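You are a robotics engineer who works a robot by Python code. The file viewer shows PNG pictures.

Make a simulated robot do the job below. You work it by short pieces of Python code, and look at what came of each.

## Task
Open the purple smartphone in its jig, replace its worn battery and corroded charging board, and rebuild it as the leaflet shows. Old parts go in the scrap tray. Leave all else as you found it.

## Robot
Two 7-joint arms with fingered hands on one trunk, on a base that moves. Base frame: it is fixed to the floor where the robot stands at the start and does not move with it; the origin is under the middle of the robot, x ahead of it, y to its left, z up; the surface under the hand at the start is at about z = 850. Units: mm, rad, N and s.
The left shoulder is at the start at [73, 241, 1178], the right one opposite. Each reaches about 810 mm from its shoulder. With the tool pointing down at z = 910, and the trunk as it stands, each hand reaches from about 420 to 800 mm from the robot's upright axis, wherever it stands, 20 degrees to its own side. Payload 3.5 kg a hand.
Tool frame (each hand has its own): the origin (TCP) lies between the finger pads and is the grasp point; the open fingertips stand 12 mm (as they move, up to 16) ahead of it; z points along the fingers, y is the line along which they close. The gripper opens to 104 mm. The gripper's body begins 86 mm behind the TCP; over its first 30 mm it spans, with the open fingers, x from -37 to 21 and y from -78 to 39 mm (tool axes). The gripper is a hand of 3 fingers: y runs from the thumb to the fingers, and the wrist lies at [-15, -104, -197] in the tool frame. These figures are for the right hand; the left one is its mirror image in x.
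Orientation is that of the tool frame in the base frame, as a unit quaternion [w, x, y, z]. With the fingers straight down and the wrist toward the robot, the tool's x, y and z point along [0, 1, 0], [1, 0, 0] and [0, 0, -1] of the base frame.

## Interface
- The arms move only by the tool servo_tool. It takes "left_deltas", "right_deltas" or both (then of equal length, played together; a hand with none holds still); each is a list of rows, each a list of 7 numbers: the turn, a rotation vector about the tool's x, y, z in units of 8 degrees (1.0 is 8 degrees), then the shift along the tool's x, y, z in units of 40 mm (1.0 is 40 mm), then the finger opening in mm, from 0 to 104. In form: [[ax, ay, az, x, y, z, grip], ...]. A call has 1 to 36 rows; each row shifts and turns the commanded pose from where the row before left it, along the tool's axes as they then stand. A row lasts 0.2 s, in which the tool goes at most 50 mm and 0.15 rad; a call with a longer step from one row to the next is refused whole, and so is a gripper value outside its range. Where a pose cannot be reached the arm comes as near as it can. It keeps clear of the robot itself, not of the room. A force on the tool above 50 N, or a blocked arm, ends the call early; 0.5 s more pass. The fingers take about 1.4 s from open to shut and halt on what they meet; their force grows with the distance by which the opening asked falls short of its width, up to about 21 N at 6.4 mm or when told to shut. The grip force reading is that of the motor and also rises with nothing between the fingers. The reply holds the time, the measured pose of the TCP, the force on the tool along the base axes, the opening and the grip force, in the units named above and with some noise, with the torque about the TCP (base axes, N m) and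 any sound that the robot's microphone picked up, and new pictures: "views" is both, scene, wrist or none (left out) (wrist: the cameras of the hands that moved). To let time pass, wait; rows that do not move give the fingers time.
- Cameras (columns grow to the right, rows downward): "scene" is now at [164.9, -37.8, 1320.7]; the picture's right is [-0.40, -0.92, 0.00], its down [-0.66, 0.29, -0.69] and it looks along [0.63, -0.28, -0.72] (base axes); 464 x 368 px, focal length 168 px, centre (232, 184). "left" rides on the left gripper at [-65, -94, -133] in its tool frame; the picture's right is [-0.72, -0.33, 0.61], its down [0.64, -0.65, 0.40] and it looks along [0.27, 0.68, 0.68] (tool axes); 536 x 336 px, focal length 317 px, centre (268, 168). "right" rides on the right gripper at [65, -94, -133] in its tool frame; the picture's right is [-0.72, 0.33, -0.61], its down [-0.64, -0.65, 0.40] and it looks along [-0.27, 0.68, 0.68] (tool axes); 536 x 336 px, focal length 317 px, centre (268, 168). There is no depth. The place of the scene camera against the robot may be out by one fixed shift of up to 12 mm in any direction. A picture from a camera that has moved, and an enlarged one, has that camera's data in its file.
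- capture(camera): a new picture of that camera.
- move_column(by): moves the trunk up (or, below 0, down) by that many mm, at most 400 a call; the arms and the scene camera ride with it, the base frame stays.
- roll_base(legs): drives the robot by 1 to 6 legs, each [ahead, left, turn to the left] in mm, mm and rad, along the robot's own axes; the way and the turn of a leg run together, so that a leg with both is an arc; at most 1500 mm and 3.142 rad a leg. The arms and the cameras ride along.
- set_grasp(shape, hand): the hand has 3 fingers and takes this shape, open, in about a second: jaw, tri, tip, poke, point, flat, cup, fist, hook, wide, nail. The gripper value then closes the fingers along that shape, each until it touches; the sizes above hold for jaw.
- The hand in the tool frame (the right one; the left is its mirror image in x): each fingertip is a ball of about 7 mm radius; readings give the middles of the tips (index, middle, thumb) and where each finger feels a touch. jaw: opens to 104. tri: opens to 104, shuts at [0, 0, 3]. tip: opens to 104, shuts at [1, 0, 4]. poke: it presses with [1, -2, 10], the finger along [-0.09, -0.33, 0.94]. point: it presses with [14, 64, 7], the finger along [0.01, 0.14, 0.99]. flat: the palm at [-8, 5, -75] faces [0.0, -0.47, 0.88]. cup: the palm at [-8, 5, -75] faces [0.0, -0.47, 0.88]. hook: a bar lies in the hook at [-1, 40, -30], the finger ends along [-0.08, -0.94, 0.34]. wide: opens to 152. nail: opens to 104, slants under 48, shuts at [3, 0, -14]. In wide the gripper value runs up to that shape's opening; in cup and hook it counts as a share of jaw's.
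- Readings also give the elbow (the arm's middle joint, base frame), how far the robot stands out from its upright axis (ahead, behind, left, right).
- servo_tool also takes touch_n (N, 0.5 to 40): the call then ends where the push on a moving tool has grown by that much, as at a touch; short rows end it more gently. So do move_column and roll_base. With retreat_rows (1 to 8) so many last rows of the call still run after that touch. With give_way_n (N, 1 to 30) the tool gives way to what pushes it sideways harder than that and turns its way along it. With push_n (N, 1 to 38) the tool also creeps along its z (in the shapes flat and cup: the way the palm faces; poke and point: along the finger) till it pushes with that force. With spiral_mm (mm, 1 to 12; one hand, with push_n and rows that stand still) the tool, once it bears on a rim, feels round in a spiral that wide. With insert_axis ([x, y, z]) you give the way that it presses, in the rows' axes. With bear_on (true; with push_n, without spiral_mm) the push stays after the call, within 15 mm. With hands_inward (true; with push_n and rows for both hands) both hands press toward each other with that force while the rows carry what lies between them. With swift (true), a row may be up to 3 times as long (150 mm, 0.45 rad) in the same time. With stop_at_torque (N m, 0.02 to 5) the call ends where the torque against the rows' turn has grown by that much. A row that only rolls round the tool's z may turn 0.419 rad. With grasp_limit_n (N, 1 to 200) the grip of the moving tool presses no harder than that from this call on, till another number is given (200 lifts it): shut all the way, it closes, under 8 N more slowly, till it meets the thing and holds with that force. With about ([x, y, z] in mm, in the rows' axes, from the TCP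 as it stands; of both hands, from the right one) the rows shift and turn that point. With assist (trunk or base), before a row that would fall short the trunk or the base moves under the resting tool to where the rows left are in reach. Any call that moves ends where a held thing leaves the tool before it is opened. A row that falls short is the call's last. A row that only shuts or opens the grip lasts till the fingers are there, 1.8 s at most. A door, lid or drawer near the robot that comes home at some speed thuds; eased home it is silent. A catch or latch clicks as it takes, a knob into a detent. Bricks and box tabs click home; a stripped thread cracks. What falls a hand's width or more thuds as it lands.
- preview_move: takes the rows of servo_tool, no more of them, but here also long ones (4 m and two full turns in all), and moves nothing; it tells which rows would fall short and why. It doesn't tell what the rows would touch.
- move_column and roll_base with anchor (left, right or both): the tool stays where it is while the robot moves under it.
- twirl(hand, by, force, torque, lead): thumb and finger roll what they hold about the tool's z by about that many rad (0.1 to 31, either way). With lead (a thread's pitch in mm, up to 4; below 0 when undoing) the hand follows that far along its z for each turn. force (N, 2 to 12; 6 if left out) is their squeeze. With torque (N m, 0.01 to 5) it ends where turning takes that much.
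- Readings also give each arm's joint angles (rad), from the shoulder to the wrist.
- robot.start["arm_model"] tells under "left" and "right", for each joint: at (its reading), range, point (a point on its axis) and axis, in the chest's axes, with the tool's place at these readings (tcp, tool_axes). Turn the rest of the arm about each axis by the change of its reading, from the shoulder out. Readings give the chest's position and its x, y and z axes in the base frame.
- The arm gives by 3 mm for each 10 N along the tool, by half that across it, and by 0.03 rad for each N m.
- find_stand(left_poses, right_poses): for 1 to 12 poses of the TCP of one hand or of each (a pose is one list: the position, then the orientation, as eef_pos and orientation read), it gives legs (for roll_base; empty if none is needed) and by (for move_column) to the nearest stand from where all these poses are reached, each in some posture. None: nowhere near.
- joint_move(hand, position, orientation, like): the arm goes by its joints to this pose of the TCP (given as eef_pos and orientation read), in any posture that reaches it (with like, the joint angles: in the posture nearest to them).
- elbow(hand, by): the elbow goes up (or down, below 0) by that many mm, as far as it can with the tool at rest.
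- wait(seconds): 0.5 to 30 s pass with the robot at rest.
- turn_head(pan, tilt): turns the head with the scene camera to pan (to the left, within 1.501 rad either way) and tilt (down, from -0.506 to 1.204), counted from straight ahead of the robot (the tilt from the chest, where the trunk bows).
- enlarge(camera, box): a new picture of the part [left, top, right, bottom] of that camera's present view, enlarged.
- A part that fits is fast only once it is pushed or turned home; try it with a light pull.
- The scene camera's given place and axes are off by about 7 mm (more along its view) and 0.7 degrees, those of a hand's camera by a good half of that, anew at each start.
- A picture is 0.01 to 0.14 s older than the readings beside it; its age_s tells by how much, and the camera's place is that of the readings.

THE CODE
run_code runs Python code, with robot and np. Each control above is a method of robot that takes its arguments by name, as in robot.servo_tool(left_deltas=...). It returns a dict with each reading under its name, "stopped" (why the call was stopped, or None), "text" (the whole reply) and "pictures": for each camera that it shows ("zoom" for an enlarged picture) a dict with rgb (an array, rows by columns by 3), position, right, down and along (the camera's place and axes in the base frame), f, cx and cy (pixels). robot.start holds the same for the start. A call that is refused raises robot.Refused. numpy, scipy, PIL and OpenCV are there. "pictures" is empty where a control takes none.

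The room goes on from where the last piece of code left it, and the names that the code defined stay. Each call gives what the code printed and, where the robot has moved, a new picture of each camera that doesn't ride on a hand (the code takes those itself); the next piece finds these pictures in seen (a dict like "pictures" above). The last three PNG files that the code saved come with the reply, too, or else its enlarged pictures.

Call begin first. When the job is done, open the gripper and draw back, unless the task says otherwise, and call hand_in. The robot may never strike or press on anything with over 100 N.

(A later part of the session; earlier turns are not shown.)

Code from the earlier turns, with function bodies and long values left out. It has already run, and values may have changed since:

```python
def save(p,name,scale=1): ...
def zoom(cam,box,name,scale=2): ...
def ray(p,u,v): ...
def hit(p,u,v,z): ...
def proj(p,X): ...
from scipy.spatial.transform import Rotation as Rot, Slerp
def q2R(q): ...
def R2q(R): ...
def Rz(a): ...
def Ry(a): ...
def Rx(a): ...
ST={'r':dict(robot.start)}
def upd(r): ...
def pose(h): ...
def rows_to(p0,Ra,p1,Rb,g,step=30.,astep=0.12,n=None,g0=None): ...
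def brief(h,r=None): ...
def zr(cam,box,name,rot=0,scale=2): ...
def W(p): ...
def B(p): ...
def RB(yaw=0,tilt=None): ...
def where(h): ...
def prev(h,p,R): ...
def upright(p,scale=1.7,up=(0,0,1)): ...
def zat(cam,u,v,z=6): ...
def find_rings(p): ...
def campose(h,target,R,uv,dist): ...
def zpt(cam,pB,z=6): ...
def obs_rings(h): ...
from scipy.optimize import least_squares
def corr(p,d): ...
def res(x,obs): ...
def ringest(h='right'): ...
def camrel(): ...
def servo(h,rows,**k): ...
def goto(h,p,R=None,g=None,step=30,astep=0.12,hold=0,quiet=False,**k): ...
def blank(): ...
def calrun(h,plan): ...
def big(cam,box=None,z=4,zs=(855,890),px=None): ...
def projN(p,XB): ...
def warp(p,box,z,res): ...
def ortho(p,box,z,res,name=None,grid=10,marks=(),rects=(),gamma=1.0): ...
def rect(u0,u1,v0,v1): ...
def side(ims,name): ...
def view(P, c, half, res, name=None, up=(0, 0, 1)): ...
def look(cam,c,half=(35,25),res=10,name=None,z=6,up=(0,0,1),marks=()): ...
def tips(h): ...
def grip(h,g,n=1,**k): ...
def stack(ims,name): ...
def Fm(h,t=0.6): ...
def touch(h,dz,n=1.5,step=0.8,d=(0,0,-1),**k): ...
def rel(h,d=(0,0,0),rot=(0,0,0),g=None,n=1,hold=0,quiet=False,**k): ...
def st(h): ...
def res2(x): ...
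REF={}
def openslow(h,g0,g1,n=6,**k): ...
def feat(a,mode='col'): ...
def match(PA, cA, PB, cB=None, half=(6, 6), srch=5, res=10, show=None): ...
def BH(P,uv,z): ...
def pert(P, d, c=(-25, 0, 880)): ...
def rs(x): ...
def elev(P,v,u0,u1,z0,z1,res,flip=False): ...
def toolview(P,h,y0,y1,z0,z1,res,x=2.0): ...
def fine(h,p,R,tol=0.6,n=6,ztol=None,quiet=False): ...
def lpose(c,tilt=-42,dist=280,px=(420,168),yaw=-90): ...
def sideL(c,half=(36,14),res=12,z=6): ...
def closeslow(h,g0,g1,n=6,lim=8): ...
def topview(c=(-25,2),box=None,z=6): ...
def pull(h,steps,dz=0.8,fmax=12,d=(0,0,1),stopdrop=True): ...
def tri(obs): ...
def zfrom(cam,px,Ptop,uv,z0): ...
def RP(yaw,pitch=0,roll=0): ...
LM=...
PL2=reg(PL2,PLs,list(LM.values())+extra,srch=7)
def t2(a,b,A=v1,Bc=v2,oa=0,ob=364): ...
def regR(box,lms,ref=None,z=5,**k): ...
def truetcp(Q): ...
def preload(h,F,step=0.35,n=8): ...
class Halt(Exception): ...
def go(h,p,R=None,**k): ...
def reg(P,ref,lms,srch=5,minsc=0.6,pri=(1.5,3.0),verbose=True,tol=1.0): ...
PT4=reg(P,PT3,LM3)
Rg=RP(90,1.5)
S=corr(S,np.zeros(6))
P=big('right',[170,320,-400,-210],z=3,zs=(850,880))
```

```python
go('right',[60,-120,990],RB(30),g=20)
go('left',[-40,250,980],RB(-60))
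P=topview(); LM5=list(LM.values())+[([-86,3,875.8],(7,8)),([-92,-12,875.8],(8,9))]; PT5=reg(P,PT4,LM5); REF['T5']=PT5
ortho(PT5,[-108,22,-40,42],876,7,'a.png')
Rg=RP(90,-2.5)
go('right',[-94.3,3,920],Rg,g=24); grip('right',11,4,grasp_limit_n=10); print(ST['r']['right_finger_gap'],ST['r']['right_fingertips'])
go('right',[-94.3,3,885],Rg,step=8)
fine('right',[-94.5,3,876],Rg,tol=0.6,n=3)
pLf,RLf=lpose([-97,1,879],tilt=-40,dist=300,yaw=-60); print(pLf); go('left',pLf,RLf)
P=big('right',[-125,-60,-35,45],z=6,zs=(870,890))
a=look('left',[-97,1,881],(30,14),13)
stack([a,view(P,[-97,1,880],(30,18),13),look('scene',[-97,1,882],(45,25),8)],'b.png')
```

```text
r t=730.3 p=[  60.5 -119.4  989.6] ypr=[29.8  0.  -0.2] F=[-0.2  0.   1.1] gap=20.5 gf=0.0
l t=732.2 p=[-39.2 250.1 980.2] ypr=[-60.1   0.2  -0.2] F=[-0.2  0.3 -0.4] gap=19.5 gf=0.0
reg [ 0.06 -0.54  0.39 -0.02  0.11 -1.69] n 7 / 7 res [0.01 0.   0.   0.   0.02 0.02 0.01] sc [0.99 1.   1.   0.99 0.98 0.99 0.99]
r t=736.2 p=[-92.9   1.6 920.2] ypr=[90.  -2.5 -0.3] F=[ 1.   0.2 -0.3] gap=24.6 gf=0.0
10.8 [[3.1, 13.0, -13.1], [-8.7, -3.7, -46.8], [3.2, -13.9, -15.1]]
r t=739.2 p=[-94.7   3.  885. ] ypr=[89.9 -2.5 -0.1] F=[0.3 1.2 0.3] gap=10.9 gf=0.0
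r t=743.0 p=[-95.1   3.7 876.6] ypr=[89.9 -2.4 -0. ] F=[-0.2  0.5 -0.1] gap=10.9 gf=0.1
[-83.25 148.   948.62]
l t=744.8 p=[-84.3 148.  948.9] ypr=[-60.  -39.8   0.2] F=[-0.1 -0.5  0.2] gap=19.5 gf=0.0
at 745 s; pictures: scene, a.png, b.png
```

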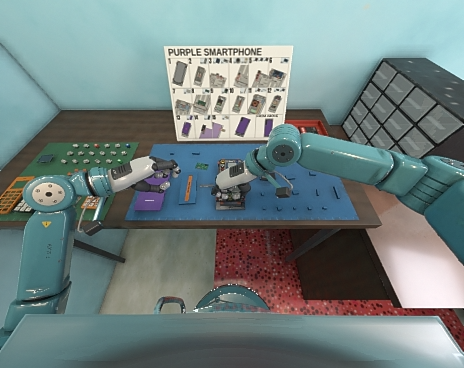

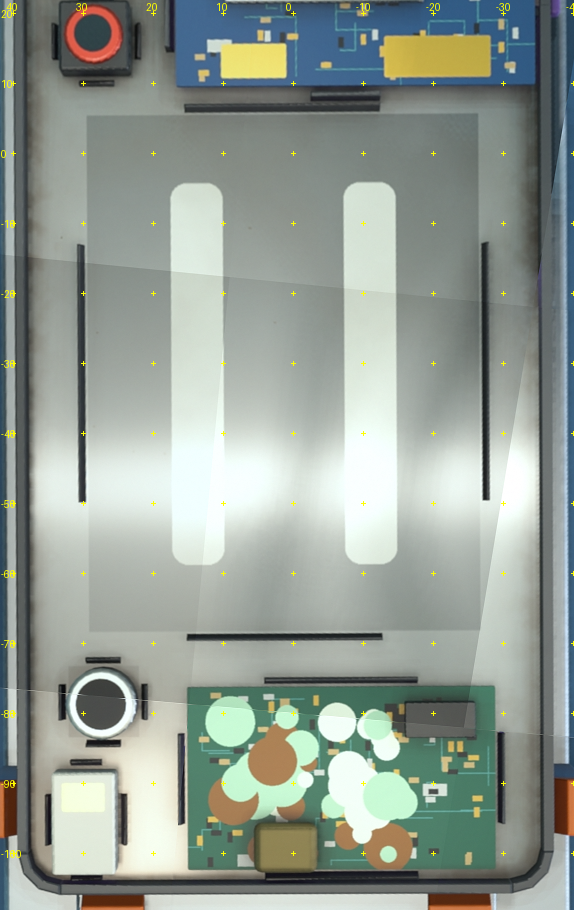

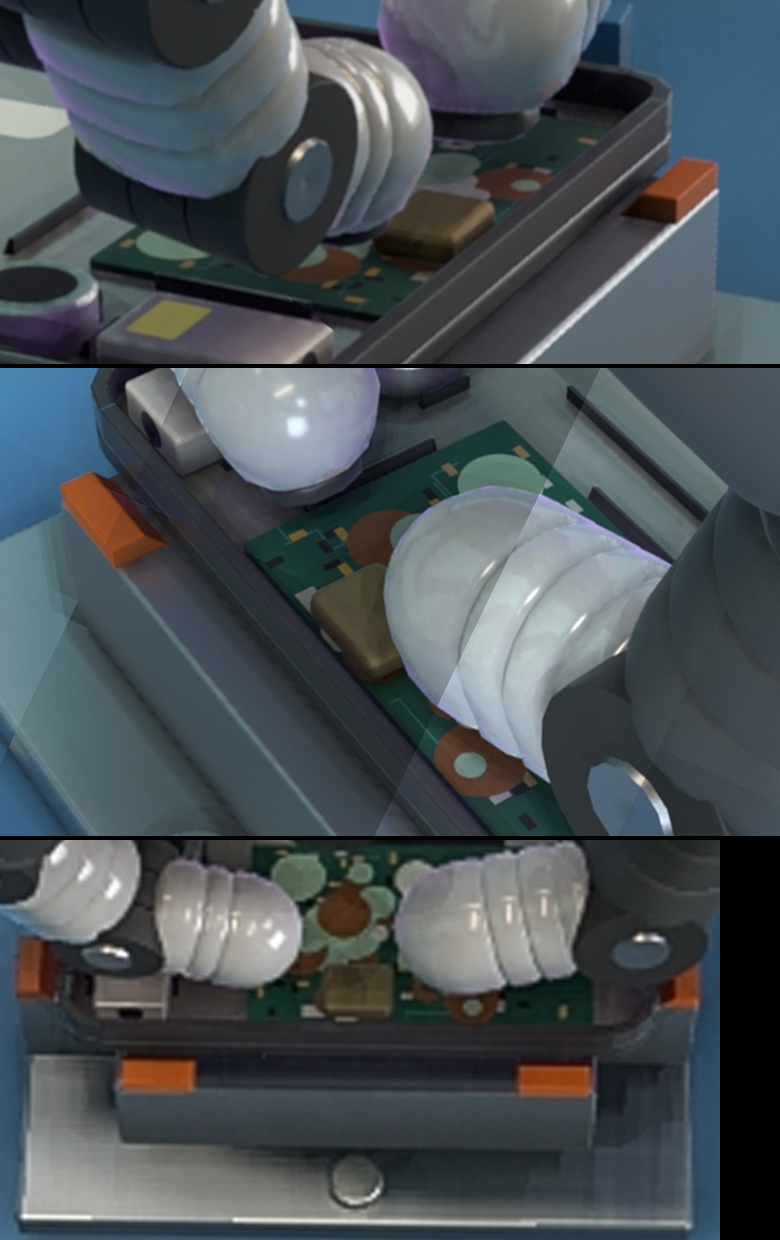

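```python
rel('right',(0.5,-1.0,-1),hold=2)
r=touch('right',10,n=1.6,step=0.4); preload('right',1.5); print(ST['r']['right_fingertips'])
P=big('right',[-125,-60,-35,45],z=6,zs=(870,890))
stack([look('left',[-97,1,879],(30,12),13),view(P,[-97,1,879],(30,15),13),look('scene',[-97,1,879],(45,16),8)],'b.png')
```

```text
r t=745.7 p=[-95.1   3.3 876.1] ypr=[90.  -2.6 -0. ] F=[ 0.1  0.  -0.1] gap=10.9 gf=0.1
r t=749.8 p=[-94.9   4.7 869.4] ypr=[90.  -2.6 -0. ] F=[0.2 0.4 0.3] gap=11.9 gf=0.0 right_touch: [[1.5, 23.0, -9.1], -, -] TOUCHED
r t=751.4 p=[-94.2   1.7 869. ] ypr=[89.9 -2.4 -0. ] F=[0.1 0.3 2.1] gap=12.0 gf=0.0 right_touch: [[2.6, 23.9, -8.3], -, [3.2, -14.3, -7.0]]
[[2.8, 12.1, -14.6], [-8.7, -3.7, -46.8], [3.2, -13.9, -15.1]]
at 751 s; pictures: scene, b.png
```

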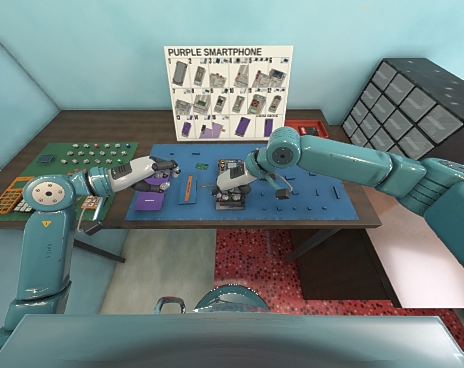

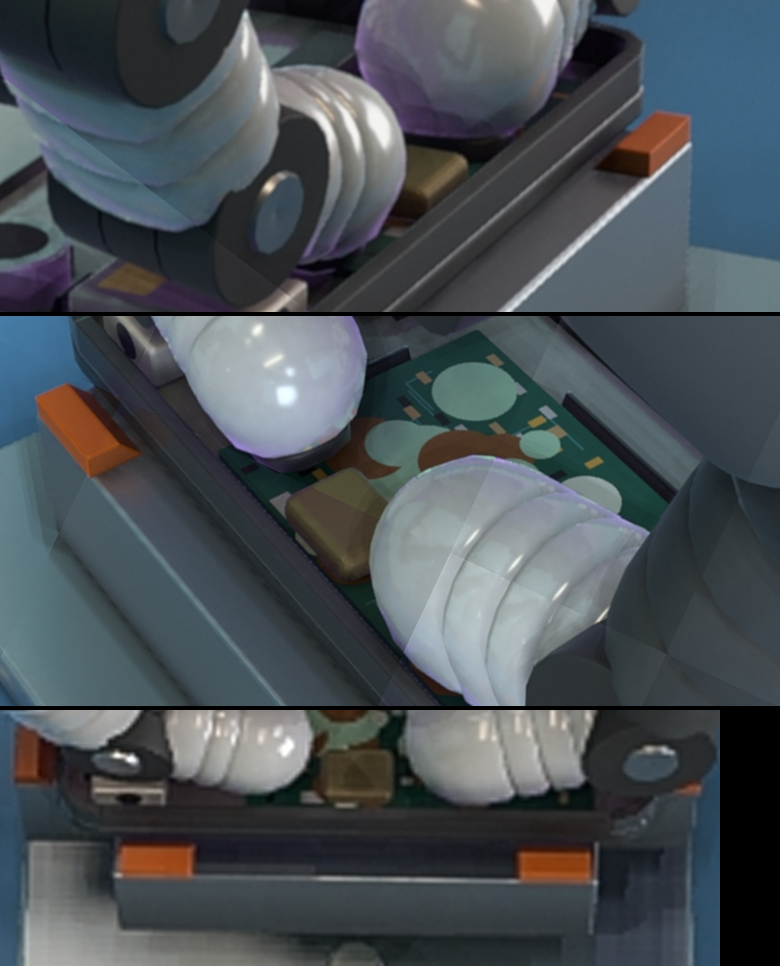

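```python
r=rel('right',(-0.5,0,0),g=0,hold=5,grasp_limit_n=8); print(r['right_fingertips'])
P=big('right',[-125,-60,-35,45],z=6,zs=(870,890))
stack([view(P,[-97,1,879],(30,15),13),look('scene',[-97,1,879],(45,16),8)],'b.png')
```

```text
r t=753.3 p=[-93.8   2.  869.6] ypr=[89.9 -2.3 -0.1] F=[0.8 2.  1.6] gap=4.8 gf=8.1 right_touch: [[1.6, 3.8, -7.9], -, [1.1, -6.5, -7.7]]
[[3.3, 7.3, -13.7], [-9.0, -2.7, -58.5], [3.3, -11.2, -16.3]]
at 753 s; pictures: scene, b.png
```

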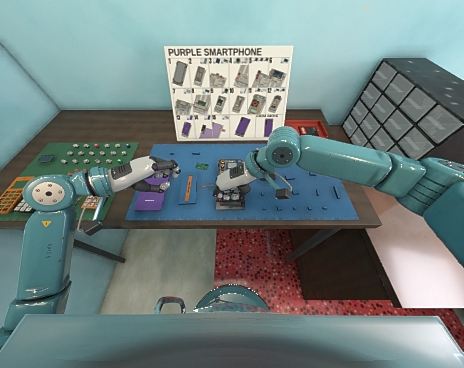

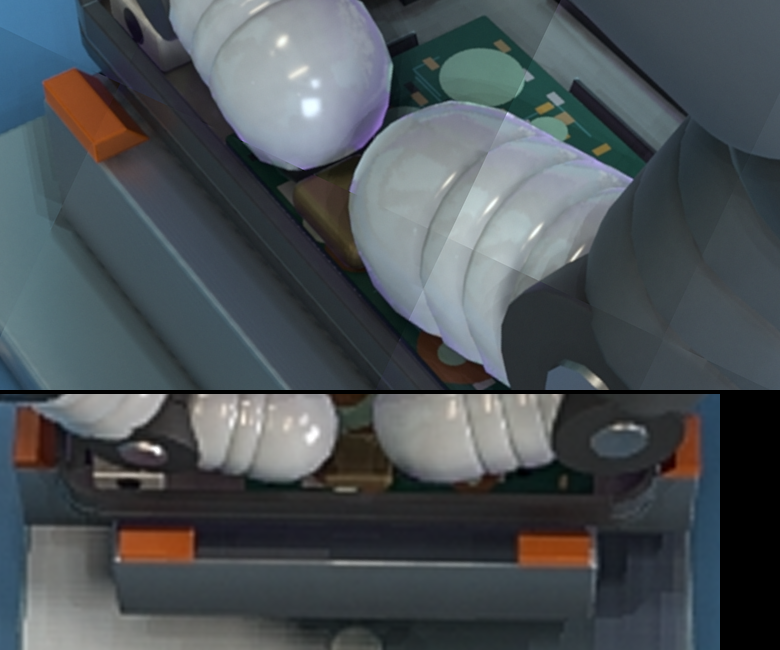

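```python
r=rel('right',(0,0.8,0.3),hold=3,grasp_limit_n=18)
if 'pop' not in r['text']: r=pull('right',14,dz=0.5,fmax=11)
P=big('right',[-125,-60,-35,45],z=6,zs=(870,890))
stack([view(P,[-95,-2,879],(34,18),12),look('left',[-92,0,880],(34,14),12)],'b.png')
```

```text
r t=754.2 p=[-94.1   2.1 869.8] ypr=[89.9 -2.4 -0.2] F=[2.1 1.3 1.3] gap=3.6 gf=17.8 right_touch: [[1.9, 2.6, -9.6], -, [0.9, -5.2, -8.0]]
r t=754.9 p=[-94.1   2.1 869.8] ypr=[89.9 -2.4 -0.2] F=[2.  1.5 1.1] gap=3.6 gf=17.7 right_touch: [[2.1, 2.7, -7.3], -, [0.3, -5.9, -7.8]]
       [3.0, 8.5, -12.5] [2.7, -11.2, -16.4]
r t=756.0 p=[-95.    4.5 870.1] ypr=[89.9 -2.3 -0.1] F=[ 1.1 -0.2  0.6] gap=3.2 gf=7.7 right_touch: [[1.9, 3.1, -7.8], -, [1.3, -5.7, -8.0]] heard: pop
       [3.4, 7.8, -13.3] [1.6, -11.7, -15.2]
at 756 s; pictures: scene, b.png
```

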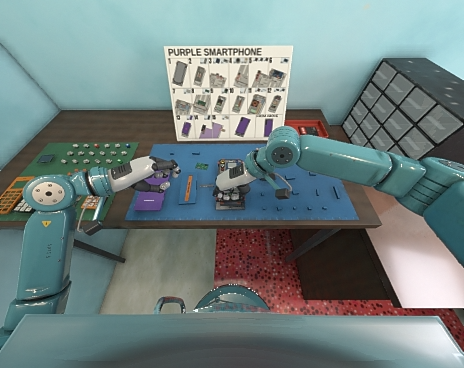

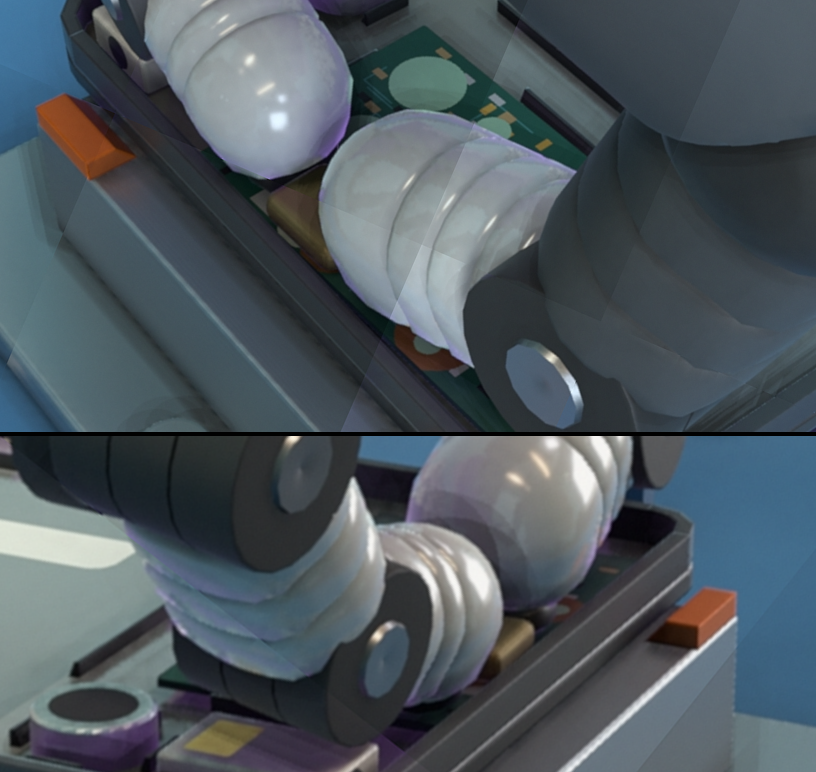

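```python
r=rel('right',(1.0,0,2.5),n=3,hold=2,grasp_limit_n=12)
if not r['stopped']: r=rel('right',(1.0,0,9),n=4,hold=2)
P=big('right',[-125,-60,-35,45],z=6,zs=(870,900))
stack([view(P,[-92,-2,888],(34,20),11),look('left',[-90,0,888],(34,16),11)],'b.png')
```

```text
r t=757.1 p=[-93.9   3.8 872.7] ypr=[90.1 -2.4 -0. ] F=[-0.1  0.3 -0.2] gap=3.5 gf=5.6 right_touch: [[2.3, 3.5, -8.8], -, [1.3, -6.1, -7.6]]
r t=758.4 p=[-93.2   3.6 882.4] ypr=[90.  -2.5 -0.2] F=[ 0.  -0.1  0.1] gap=3.4 gf=4.9 right_touch: [[2.5, 3.3, -7.9], -, [0.3, -5.7, -8.8]]
at 758 s; pictures: scene, b.png
```

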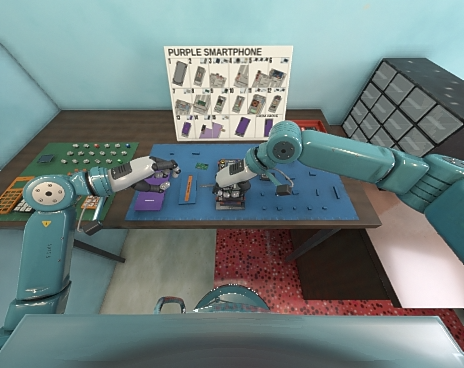

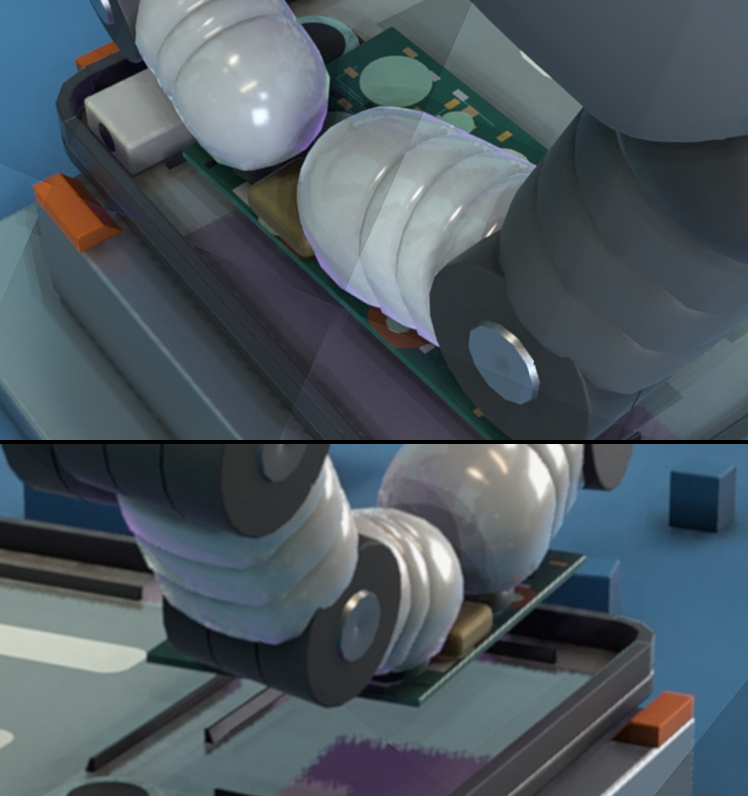

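```python
go('right',[-90,0,925],Rg,step=10)
go('right',[60,-200,935],RB(30),step=20,astep=0.1)
go('right',[200,-258,925],RB(0),step=20,astep=0.1)
go('right',[235,-258,900],RB(0),step=12)
go('right',[236,-258,862],RB(0),step=8,touch_n=2.5)
r=touch('right',18,n=1.5,step=0.7); print(Fm('right'),where('right')[0],ST['r'].get('right_touch'))
P=big('right',[170,320,-400,-210],z=3,zs=(850,880)); side([view(P,[236,-265,860],(60,45),5),look('scene',[240,-290,865],(90,60),3.5)],'a.png')
```

```text
r t=759.8 p=[-90.   -1.7 924.3] ypr=[89.9 -2.4 -0. ] F=[ 0.8 -0.7  0.2] gap=3.4 gf=5.3 right_touch: [[2.6, 3.5, -8.2], -, [0.7, -6.3, -7.5]]
r t=762.9 p=[  60.1 -201.1  934.7] ypr=[29.9 -0.1 -0.2] F=[-0.6  0.3  0.2] gap=3.4 gf=5.2 right_touch: [[2.5, 2.5, -8.3], -, [1.8, -6.6, -8.2]]
r t=765.1 p=[ 200.  -258.9  925.1] ypr=[0.2 0.  0.2] F=[-0.1  0.9 -0.1] gap=2.7 gf=9.6 right_touch: [[3.3, 2.4, -7.5], -, [2.9, -5.9, -8.1]]
r t=766.4 p=[ 235.5 -257.6  899.2] ypr=[0.3 0.  0.2] F=[-0.6  0.7 -0.7] gap=2.8 gf=9.4 right_touch: [[3.1, 3.3, -7.8], -, [3.3, -5.7, -6.8]]
r t=768.3 p=[ 236.1 -257.9  860.6] ypr=[-0.2  0.   0. ] F=[-0.4  0.3  0.5] gap=2.6 gf=9.5 right_touch: [[2.0, 3.2, -7.5], -, [1.5, -6.4, -7.7]]
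r t=772.8 p=[ 236.9 -257.7  850.4] ypr=[-0.2  0.   0. ] F=[-0.1  0.9 -0.3] gap=2.3 gf=5.1 right_touch: [[1.8, 2.5, -6.6], -, [2.0, -6.3, -7.2]] TOUCHED
[-0.21  0.25 -0.01] [ 236.93 -257.78  850.4 ] [[1.3, 3.1, -7.1], None, [1.9, -5.6, -7.2]]
at 773 s; pictures: scene, a.png
```

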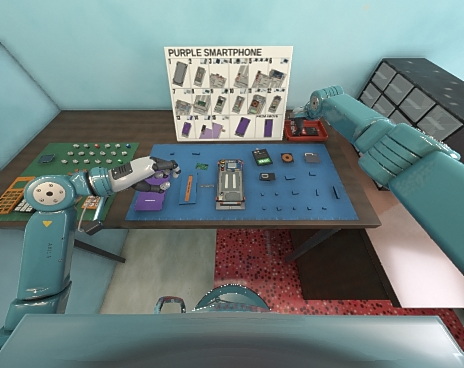

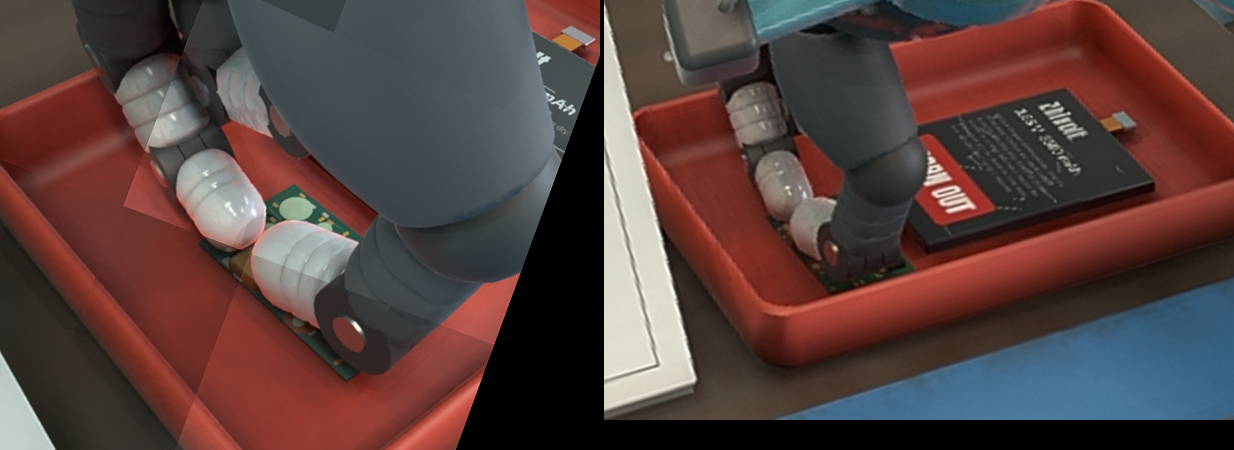

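```python
r=touch('right',2,n=1.5,step=0.5)
r=grip('right',11,4); st('right')
go('right',[235,-258,890],RB(0),step=6)
go('right',[170,-290,950],RB(0),g=20)
a=look('scene',[240,-300,860],(90,50),3.5)
go('right',[60,-120,990],RB(30),g=20)
go('left',[-60,290,1000],RB(-60))
P=topview(); PT6=reg(P,PT5,list(LM.values())+[([13,-20,878.4],(4,9)),([13,5,878.4],(4,7)),([-57,13.8,874.9],(5,5)),([-57,-11,874.9],(5,5))]); REF['T6']=PT6
b=ortho(PT6,[-108,-62,-40,42],876,8,grid=5)
p,R=REF['T_pose']; go('right',p+[55,100,-25],R,hold=4)
PB=big('right',[15,75,75,140],z=6,zs=(851,857)); c=ortho(PB,[20,68,78,138],852.7,10,grid=5)
stack([a,b,c],'a.png')
```

```text
r t=774.6 p=[ 236.9 -257.7  850.4] ypr=[-0.2  0.   0. ] F=[-0.3 -0.1  0.3] gap=2.6 gf=5.7 right_touch: [[1.7, 2.6, -6.7], -, [1.8, -5.8, -7.2]] TOUCHED
r t=776.2 p=[ 236.9 -257.8  850.3] ypr=[-0.2  0.   0. ] F=[-0.1 -0.   0.3] gap=11.6 gf=0.1
r t=778.1 p=[ 234.6 -258.4  889. ] ypr=[-0.2  0.   0. ] F=[-0.3 -1.4  0.8] gap=11.6 gf=0.0
r t=779.4 p=[ 169.8 -290.4  950.1] ypr=[ 0.3  0.2 -0. ] F=[0.2 0.2 1.3] gap=20.6 gf=0.0
r t=781.4 p=[  59.5 -118.7  989.2] ypr=[30.   0.1 -0.4] F=[-0.2 -0.1 -0.3] gap=20.6 gf=0.0
l t=783.0 p=[-59.5 288.8 999.8] ypr=[-60.4   0.1  -0.2] F=[0.2 0.1 0.1] gap=19.5 gf=0.1
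reg [ 0.7  -0.18  0.72  0.04  0.03 -1.56] n 9 / 9 res [0.01 0.01 0.   0.   0.01 0.   0.01 0.01 0.01] sc [0.99 1.   0.99 0.99 0.99 0.99 0.99 0.91 0.99]
r t=787.0 p=[ 59.8  68.5 951.9] ypr=[44.8 27.6 -0. ] F=[ 0.5  0.1 -0.1] gap=20.6 gf=0.1
at 787 s; pictures: scene, a.png
```

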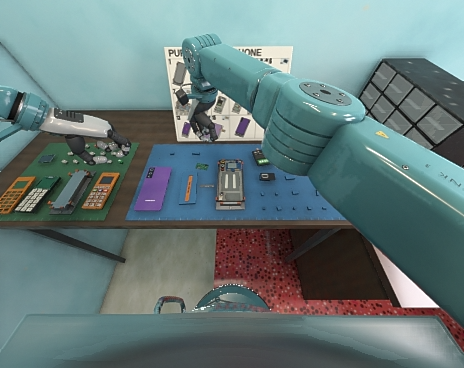

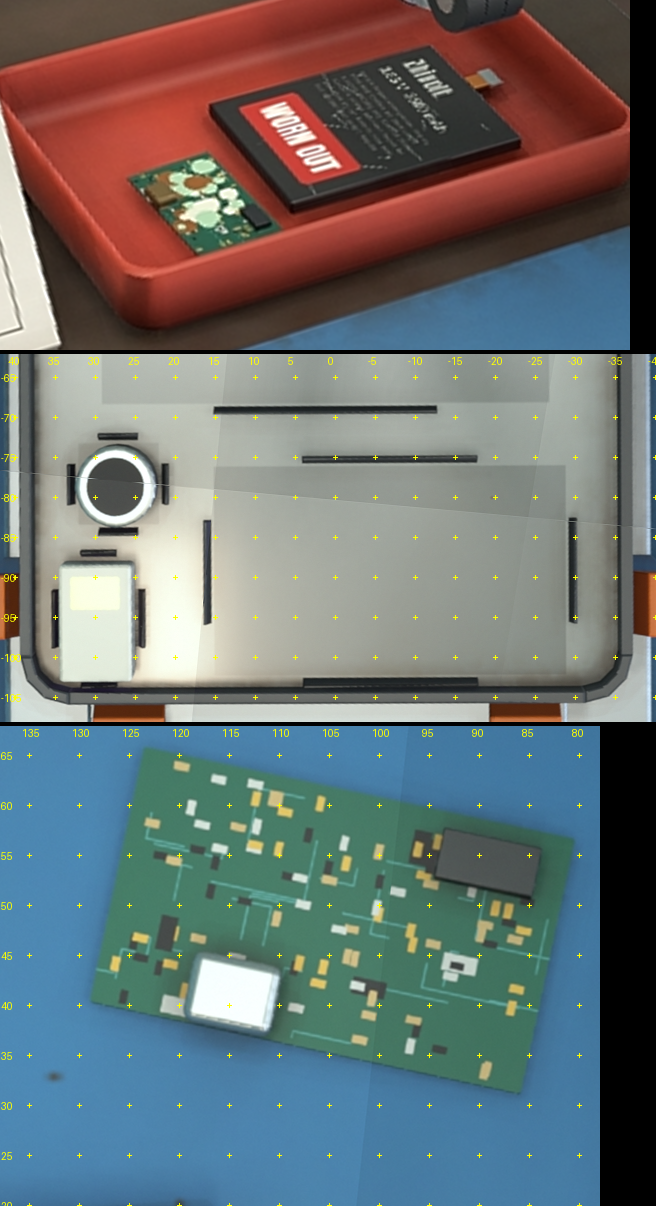

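```python
def moved(P,c0,yaw0,c1,yaw1=0):
    # virtual picture in which a thing lying at (c0,yaw0) appears at (c1,yaw1)
    Rm=Rz(yaw1-yaw0); q=dict(P); q['position']=W(c1)+Rm@(P['position']-W(c0))
    for k in ('right','down','along'): q[k]=Rm@P[k]
    return q
REF['newboard']=moved(PB,[48.5,104.7,852.7],-11.9,[-89.1,-6.8,875.8])
Rg=RP(90,-2.5)
go('right',[-60,20,940],Rg,g=46); go('right',[-94,3,885],Rg,hold=3)
pLb,RLb=lpose([-88,-5,877],tilt=-36,dist=290,yaw=-72); print(pLb); go('left',pLb,RLb,hold=3)
FLOOR=[([-76.5,13,874.9],(3,4)),([-77,-27,874.9],(3,4)),([-57,13.8,874.9],(5,5)),([-57,-11,874.9],(5,5)),([-69,13,876.5],(2,5)),([-69,-11,876.5],(2,5))]
P=big('right',[-125,-45,-45,48],z=6,zs=(855,885)); Q=reg(P,PT6,[LM['mot'],LM['jack']]+FLOOR,pri=(np.array([1.5,1.5,0.5]),3.)); REF['bR']=Q
P=big('left',[-125,-45,-45,48],z=6,zs=(855,885)); QL=reg(P,PL2,[LM['mot'],LM['jack'],LM['red'],LM['wht'],LM['yel']],pri=(np.array([1.5,1.5,0.7]),3.)); REF['bL']=QL
side([ortho(Q,[-120,-50,-44,46],874.9,6.5),ortho(QL,[-120,-50,-44,46],874.9,6.5)],'a.png')
ortho(REF['newboard'],[-106,-72,-33,20],875.8,10,'b.png',grid=5,rects=[rect(-102.2,-76,-28.8,15.2)])
```

```text
r t=789.1 p=[-59.7  20.6 941.4] ypr=[90.2 -2.9 -0.2] F=[0.5 0.3 0.1] gap=44.2 gf=0.1
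r t=790.4 p=[-93.5   2.7 885.8] ypr=[89.9 -2.8 -0.1] F=[-0.1 -0.3 -0.5] gap=44.2 gf=0.0
[-40.27 122.28 950.51]
l t=792.3 p=[-40.1 119.8 951.4] ypr=[-72.  -36.   -0.2] F=[-0.1 -0.5 -0. ] gap=19.5 gf=0.1
reg [-0.4  -2.12 -0.16 -1.96 -0.7   2.77] n 4 / 5 res [0.32 0.18 0.23 0.71] sc [0.62 0.82 0.72 0.87]
reg [ 0.87  1.08  0.24  0.05 -0.18  0.05] n 2 / 2 res [0.15 0.14] sc [0.68 0.75]
at 792 s; pictures: scene, a.png, b.png
```

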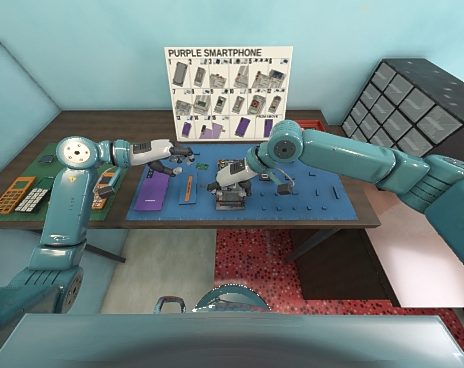

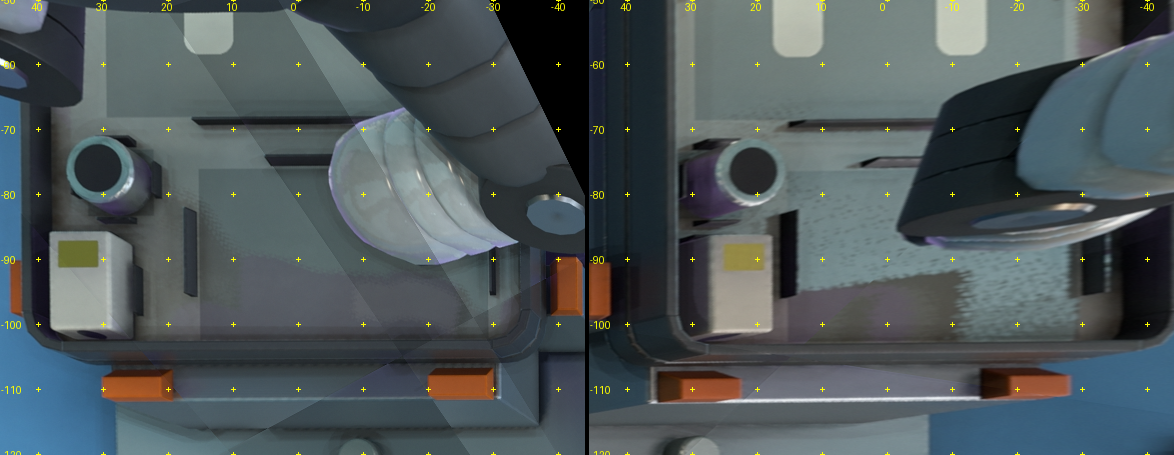

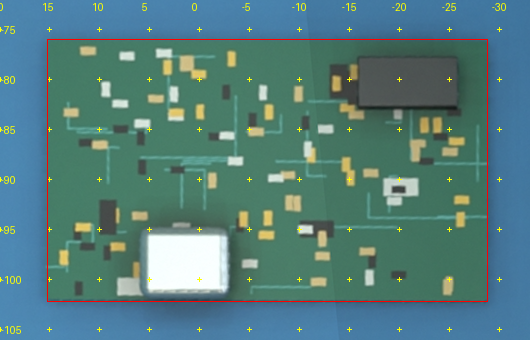

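```python
go('right',[-70,10,925],Rg,g=24)
pLn,RLn=lpose([41,114,855],tilt=-36,dist=300,yaw=-50); print(pLn); go('left',pLn+[-40,0,20],RLn); go('left',pLn,RLn)
Rn=RP(78.1,-2.5)
go('right',[45.3,114.7,905],Rn,g=24); grip('right',11,4,grasp_limit_n=10)
go('right',[45.3,114.7,862],Rn,step=9)
fine('right',[45.3,114.7,853],Rn,tol=0.6,n=3); print(ST['r']['right_fingertips'])
P=big('right',[15,75,75,140],z=6,zs=(851,865))
for c in ([38,97,852.7],[44,123,852.7],[55,118,852.7],[36,104,852.7]): print(c,match(PB,c,P,half=(4,5)))
stack([view(P,[42,112,856],(30,18),12),look('left',[42,114,857],(30,14),12),look('scene',[42,114,857],(40,22),8)],'b.png')
```

```text
r t=793.2 p=[-68.5   8.5 924.1] ypr=[90.1 -2.2 -0.1] F=[-0.2 -0.4 -0.2] gap=29.2 gf=0.0
[ 32.32 257.21 932.85]
l t=794.8 p=[ -6.9 257.4 953.3] ypr=[-50.3 -35.7  -0.1] F=[-0.5  0.4  0.4] gap=19.5 gf=0.2
l t=795.7 p=[ 32.2 256.4 933.7] ypr=[-50.2 -36.    0.3] F=[-0.1 -1.   0.1] gap=19.5 gf=0.1
r t=797.5 p=[ 43.  114.6 905.2] ypr=[78.  -2.2  0.3] F=[ 0.7  0.1 -0.3] gap=23.2 gf=0.1
r t=800.5 p=[ 45.9 114.9 861.2] ypr=[78.  -2.2  0.2] F=[ 0.1  0.4 -0.7] gap=11.8 gf=0.1
r t=804.5 p=[ 45.5 114.6 853.1] ypr=[78.  -2.2  0.3] F=[-0.2 -0.1 -0.1] gap=11.8 gf=0.0
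[[2.6, 12.7, -14.7], [-8.9, -3.9, -46.8], [1.8, -14.2, -15.2]]
[38, 97, 852.7] (array([ 36.31,  97.99, 852.7 ]), 0.6192917823791504)
[44, 123, 852.7] (array([ 42.43, 124.1 , 852.7 ]), 0.6031652688980103)
[55, 118, 852.7] (array([ 57.54, 121.82, 852.7 ]), 0.17003092169761658)
[36, 104, 852.7] (array([ 34.31, 105.02, 852.7 ]), 0.8742572069168091)
at 805 s; pictures: scene, b.png
```

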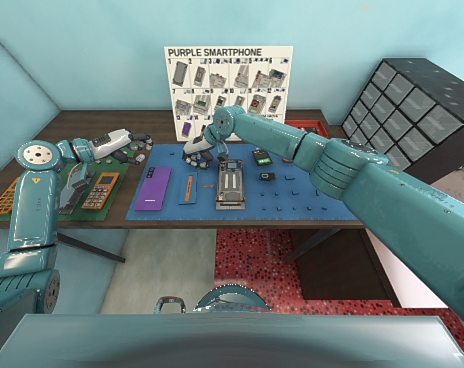

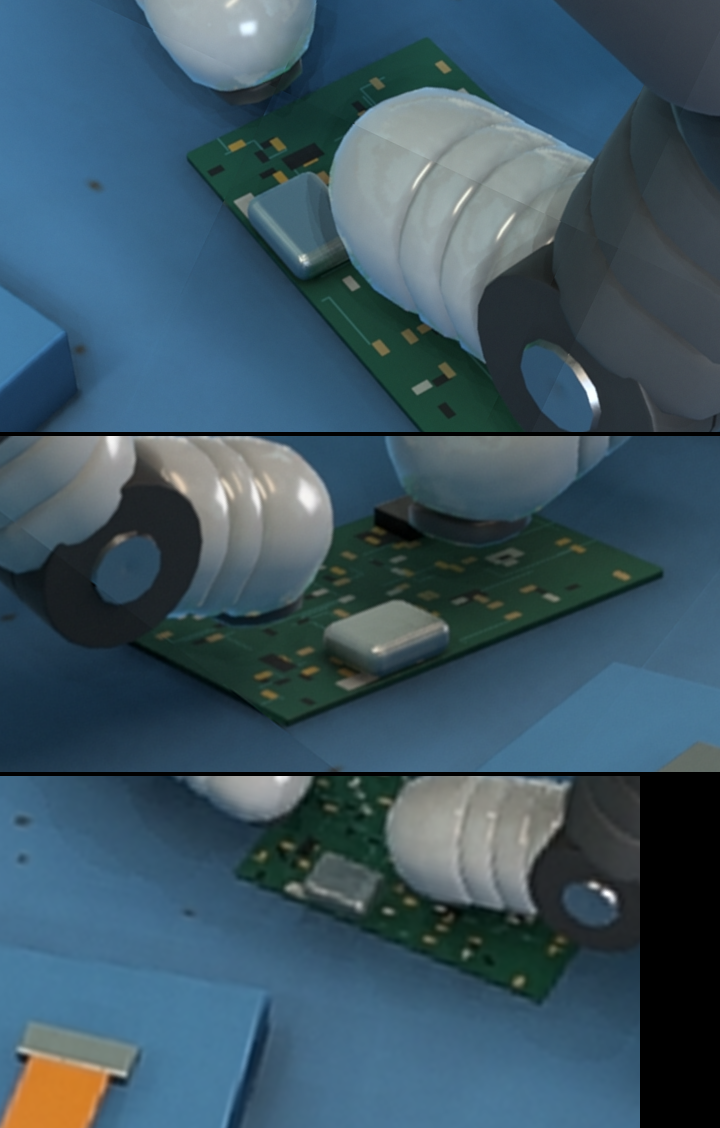

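```python
fine('right',[43.3,115.6,850],Rn,tol=0.5,n=3)
r=touch('right',8,n=1.5,step=0.4); preload('right',2.0)
P=big('right',[15,75,75,140],z=6,zs=(851,865)); print(match(PB,[36,104,852.7],P,half=(3,5)),match(PB,[35,95,852.7],P,half=(3,5)))
a=look('left',[42,114,856],(30,11),12)
stack([view(P,[42,112,855],(30,16),12),a],'b.png')
```

```text
r t=808.1 p=[ 43.7 113.7 850.2] ypr=[78.  -2.2  0.3] F=[-0.1  0.1  0.1] gap=11.8 gf=0.0
r t=811.4 p=[ 42.3 115.5 845.8] ypr=[78.  -2.2  0.3] F=[ 0.8 -0.5  0.7] gap=11.7 gf=0.0 right_touch: [-, -, [2.8, -14.0, -6.7]] TOUCHED
r t=813.9 p=[ 42.3 115.5 845.6] ypr=[78.  -2.2  0.3] F=[0.3 0.2 2.7] gap=11.8 gf=0.1 right_touch: [-, -, [1.5, -13.3, -7.5]]
(array([ 32.  , 104.83, 852.7 ]), 0.2652041018009186) (array([ 32.18,  94.05, 852.7 ]), 0.32592275738716125)
at 814 s; pictures: scene, b.png
```

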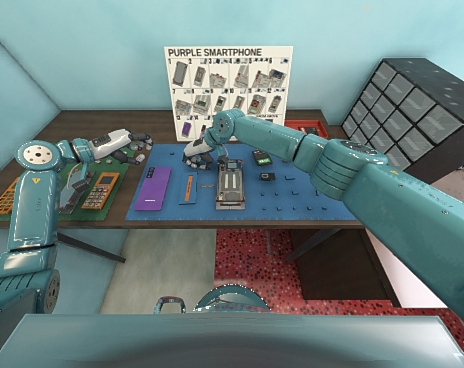

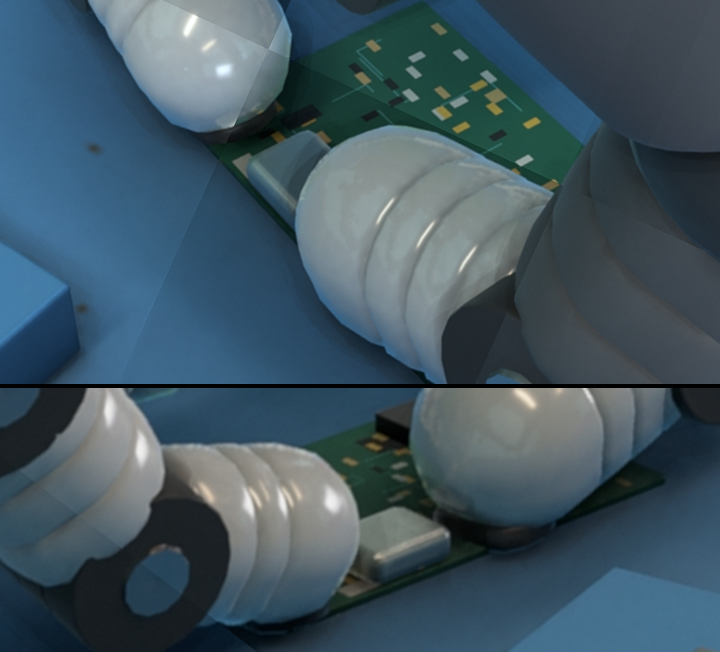

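```python
Rn=RP(78.1,-0.8)
rel('right',(0,0,3),n=2,quiet=True)
fine('right',[44.9,115,848.5],Rn,tol=0.5,n=4)
r=touch('right',6,n=1.5,step=0.4); preload('right',2.0)
P=big('right',[15,75,75,140],z=6,zs=(851,865)); print(match(PB,[58,116,852.7],P,half=(4,5)))
a=look('left',[42,114,856],(30,11),12)
stack([view(P,[42,112,855],(30,16),12),a],'b.png')
```

```text
r t=817.4 p=[ 45.2 115.3 847.9] ypr=[78.6 -1.2 -0.1] F=[-0.1 -0.2  0. ] gap=12.2 gf=0.1
r t=820.4 p=[ 45.1 114.7 845.2] ypr=[78.6 -1.2 -0.1] F=[-0.8 -1.   0.4] gap=12.1 gf=0.0 right_touch: [[6.6, 10.3, -7.3], -, -] TOUCHED
r t=823.0 p=[ 45.1 114.4 845.2] ypr=[78.5 -1.2 -0. ] F=[-0.2 -0.6  2.6] gap=12.3 gf=0.1 right_touch: [-, -, [1.8, -12.8, -5.9]]
(array([ 57.88, 117.68, 852.7 ]), 0.86211758852005)
at 823 s; pictures: scene, b.png
```

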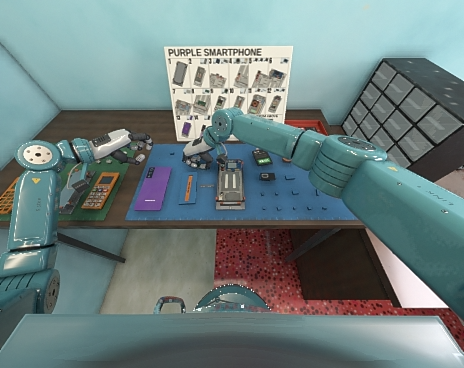

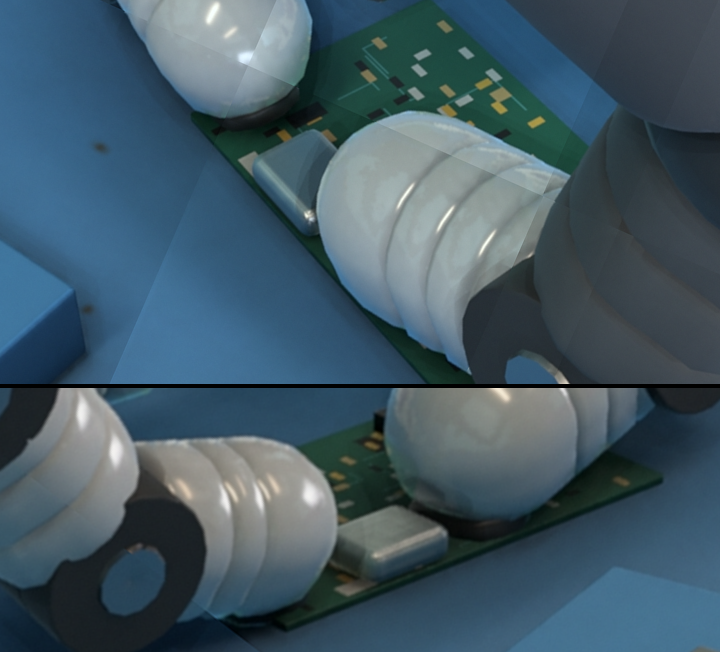

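```python
r=rel('right',(0,0,0),g=0,hold=5,grasp_limit_n=8)
r=rel('right',(0,0,6),n=2,hold=1); assert not r['stopped']
def solve_part(views,ref,patches,c0,guess,srch=4,minsc=0.55,tiltpri=8.,verbose=True,zpri=None):
    # pose of a part against its seat: du,dv,dz (mm), roll(about u), pitch(about v), yaw (mrad) about c0
    c0=np.array(c0,float); g=np.array(guess,float)
    def T(x,c): return c0+Rot.from_rotvec(x[3:6]/1000).apply(np.array(c,float)-c0)+x[:3]
    obs=[]
    for vi,V in enumerate(views):
        o=[]
        for c,hf in patches:
            cp=T(g,c); q,sc=match(ref,c,V,cp,half=hf,srch=srch)
            if sc>minsc and np.abs((q-cp)[:2]).max()<srch-0.3: o.append((V,c,projN(V,q),sc,(q-cp)[:2],vi))
        if o:
            D=np.array([a[4] for a in o]); sc=np.array([a[3] for a in o]); d0=D[int(np.argmax([(sc*(np.linalg.norm(D-d,axis=1)<1.2)).sum() for d in D]))]
            obs+=[a for a in o if np.linalg.norm(a[4]-d0)<2.0]
    if not obs: print('part not found'); return None
    def f(x):
        o=[]
        for V,c,uv,sc,_,vi in obs: o+=list((projN(V,T(x,c))-uv)*np.linalg.norm(W(c)-V['position'])/V['f']/0.12)
        return np.r_[o,(x[2]-g[2])/(zpri or 3),x[3:5]/(tiltpri*2),x[5]/60]
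    s=least_squares(f,g,loss='soft_l1'); x=s.x
    if verbose: print(f'PART du={x[0]:.2f} dv={x[1]:.2f} dz={x[2]:.2f} roll={np.degrees(x[3]/1000):.1f} pitch={np.degrees(x[4]/1000):.1f} yaw={np.degrees(x[5]/1000):.2f}','views',[a[5] for a in obs],'sc',np.round([a[3] for a in obs],2),'res',(np.hypot(*(s.fun[:-4].reshape(-1,2).T))*0.12).round(2))
    return x
go('right',[44,112,905],Rn,step=16)
Rg=RP(90.4,-1.2)
r=go('right',[-93.7,3.3,900],Rg,step=25)
go('right',[-93.7,3.3,876],Rg,step=8,hold=2)
r=go('left',pLb,RLb,step=45,hold=1)
NEAR=[([-108.1,25.7,876],(3,6)),([-108.1,-23.6,876],(3,6)),([-93.5,-39.7,876],(5,3)),([-94,29.5,878.9],(8,5)),([-104,-33,878.7],(4,4)),([-104,35,878.7],(4,4)),LM['mot']]
BP=[([-81,10,875.8],(4,4)),([-81,1,875.8],(4,4)),([-82,-8,875.8],(4,4)),([-98,11,875.8],(3,3)),([-99,-10,875.8],(2.5,4)),([-99,-18,875.8],(2.5,4)),([-98,-25,875.8],(3,3)),([-90,-21,875.8],(4,4)),([-90,9,875.8],(4,4))]
def seeboard(h):
    Q=reg(big('right',[-125,-65,-45,48],z=6,zs=(870,890)),REF['bR'],NEAR,pri=(np.array([1.5,1.5,0.7]),3.)); QL=reg(big('left',[-125,-45,-45,48],z=6,zs=(870,890)),REF['bL'],NEAR+[([-57,13.8,874.9],(5,5)),([-57,-11,874.9],(5,5))],pri=(np.array([1.5,1.5,0.7]),3.))
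    x=solve_part([Q,QL],REF['newboard'],BP,[-89.1,-6.8,875.8],[0,0,h,0,0,0])
    z=875.8+(h if x is None else x[2])
    side([ortho(V,[-112,-68,-38,34],z,7,rects=[rect(-102.2,-76,-28.8,15.2)]) for V in (Q,QL)],'a.png'); return x,Q,QL
x,Q,QL=seeboard(7)
```

```text
r t=824.6 p=[ 45.  114.8 845.3] ypr=[78.4 -1.3 -0.1] F=[0.1 0.2 2.5] gap=4.6 gf=4.4 right_touch: [[3.3, 5.3, -8.0], -, [1.9, -5.2, -8.8]]
r t=825.6 p=[ 46.2 114.7 851.5] ypr=[78.5 -1.2 -0. ] F=[ 0.4 -0.4  0.8] gap=3.8 gf=8.1 right_touch: [[1.0, 3.4, -8.9], -, [1.3, -6.5, -8.9]]
r t=826.8 p=[ 42.4 113.1 905.9] ypr=[78.  -0.8 -0.1] F=[-0.6  0.5 -0.1] gap=3.4 gf=8.0 right_touch: [[0.6, 2.2, -7.2], -, [0.2, -6.9, -7.8]]
r t=828.9 p=[-93.3   4.9 900.5] ypr=[90.1 -1.2 -0.3] F=[ 0.5  0.6 -0.5] gap=3.4 gf=8.2 right_touch: [[1.5, 2.2, -8.1], -, [0.9, -7.2, -7.9]]
r t=830.3 p=[-93.7   5.4 875.1] ypr=[90.1 -1.2 -0.1] F=[-0.1 -0.  -0.1] gap=3.4 gf=7.8 right_touch: [[0.5, 1.8, -8.2], -, [0.6, -6.7, -7.6]]
l t=831.7 p=[-41.2 121.8 948.8] ypr=[-71.9 -35.9   0.1] F=[-0.1  0.3  0. ] gap=19.5 gf=0.1 right_touch: [[1.0, 2.0, -8.1], -, [1.3, -7.3, -7.7]]
reg [ 0.42 -1.47 -0.19  0.15  0.31  2.59] n 6 / 6 res [0.02 0.02 0.04 0.1  0.02 0.07] sc [0.97 0.98 0.96 0.92 0.99 0.72]
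reg [ 1.07 -0.21  0.67 -0.07  0.34 -1.64] n 8 / 8 res [0.03 0.03 0.02 0.06 0.01 0.01 0.02 0.02] sc [0.97 0.99 0.65 0.88 0.98 0.95 0.99 0.97]
PART du=1.87 dv=0.14 dz=7.80 roll=0.1 pitch=-0.0 yaw=-0.19 views [0, 0] sc [0.86 0.64] res [0.02 0.02]
at 832 s; pictures: scene, a.png
```

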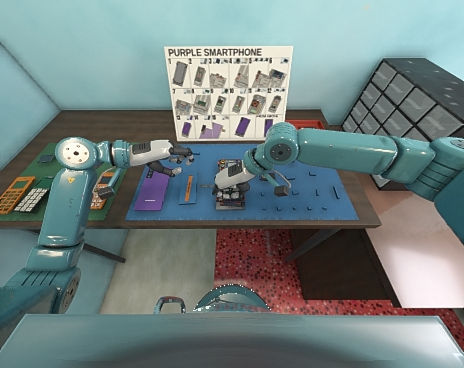

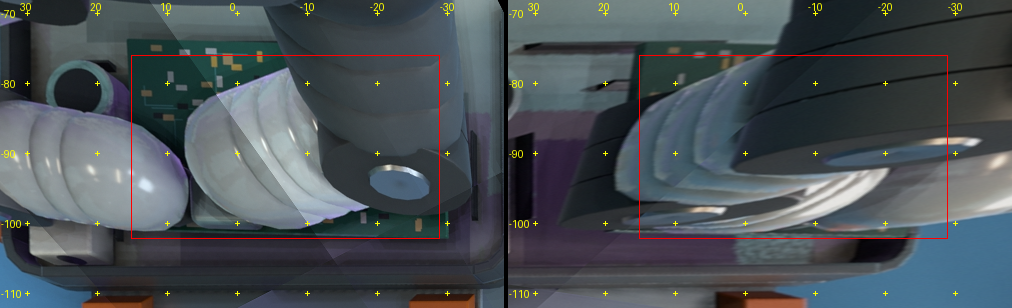

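```python
a=view(QL,[-89,-5,882],(30,14),14); b=view(Q,[-89,-7,882],(32,22),13); c=look('scene',[-89,-7,882],(45,22),9)
stack([a,b,c],'a.png')
```

```text
at 832 s; pictures: a.png
```

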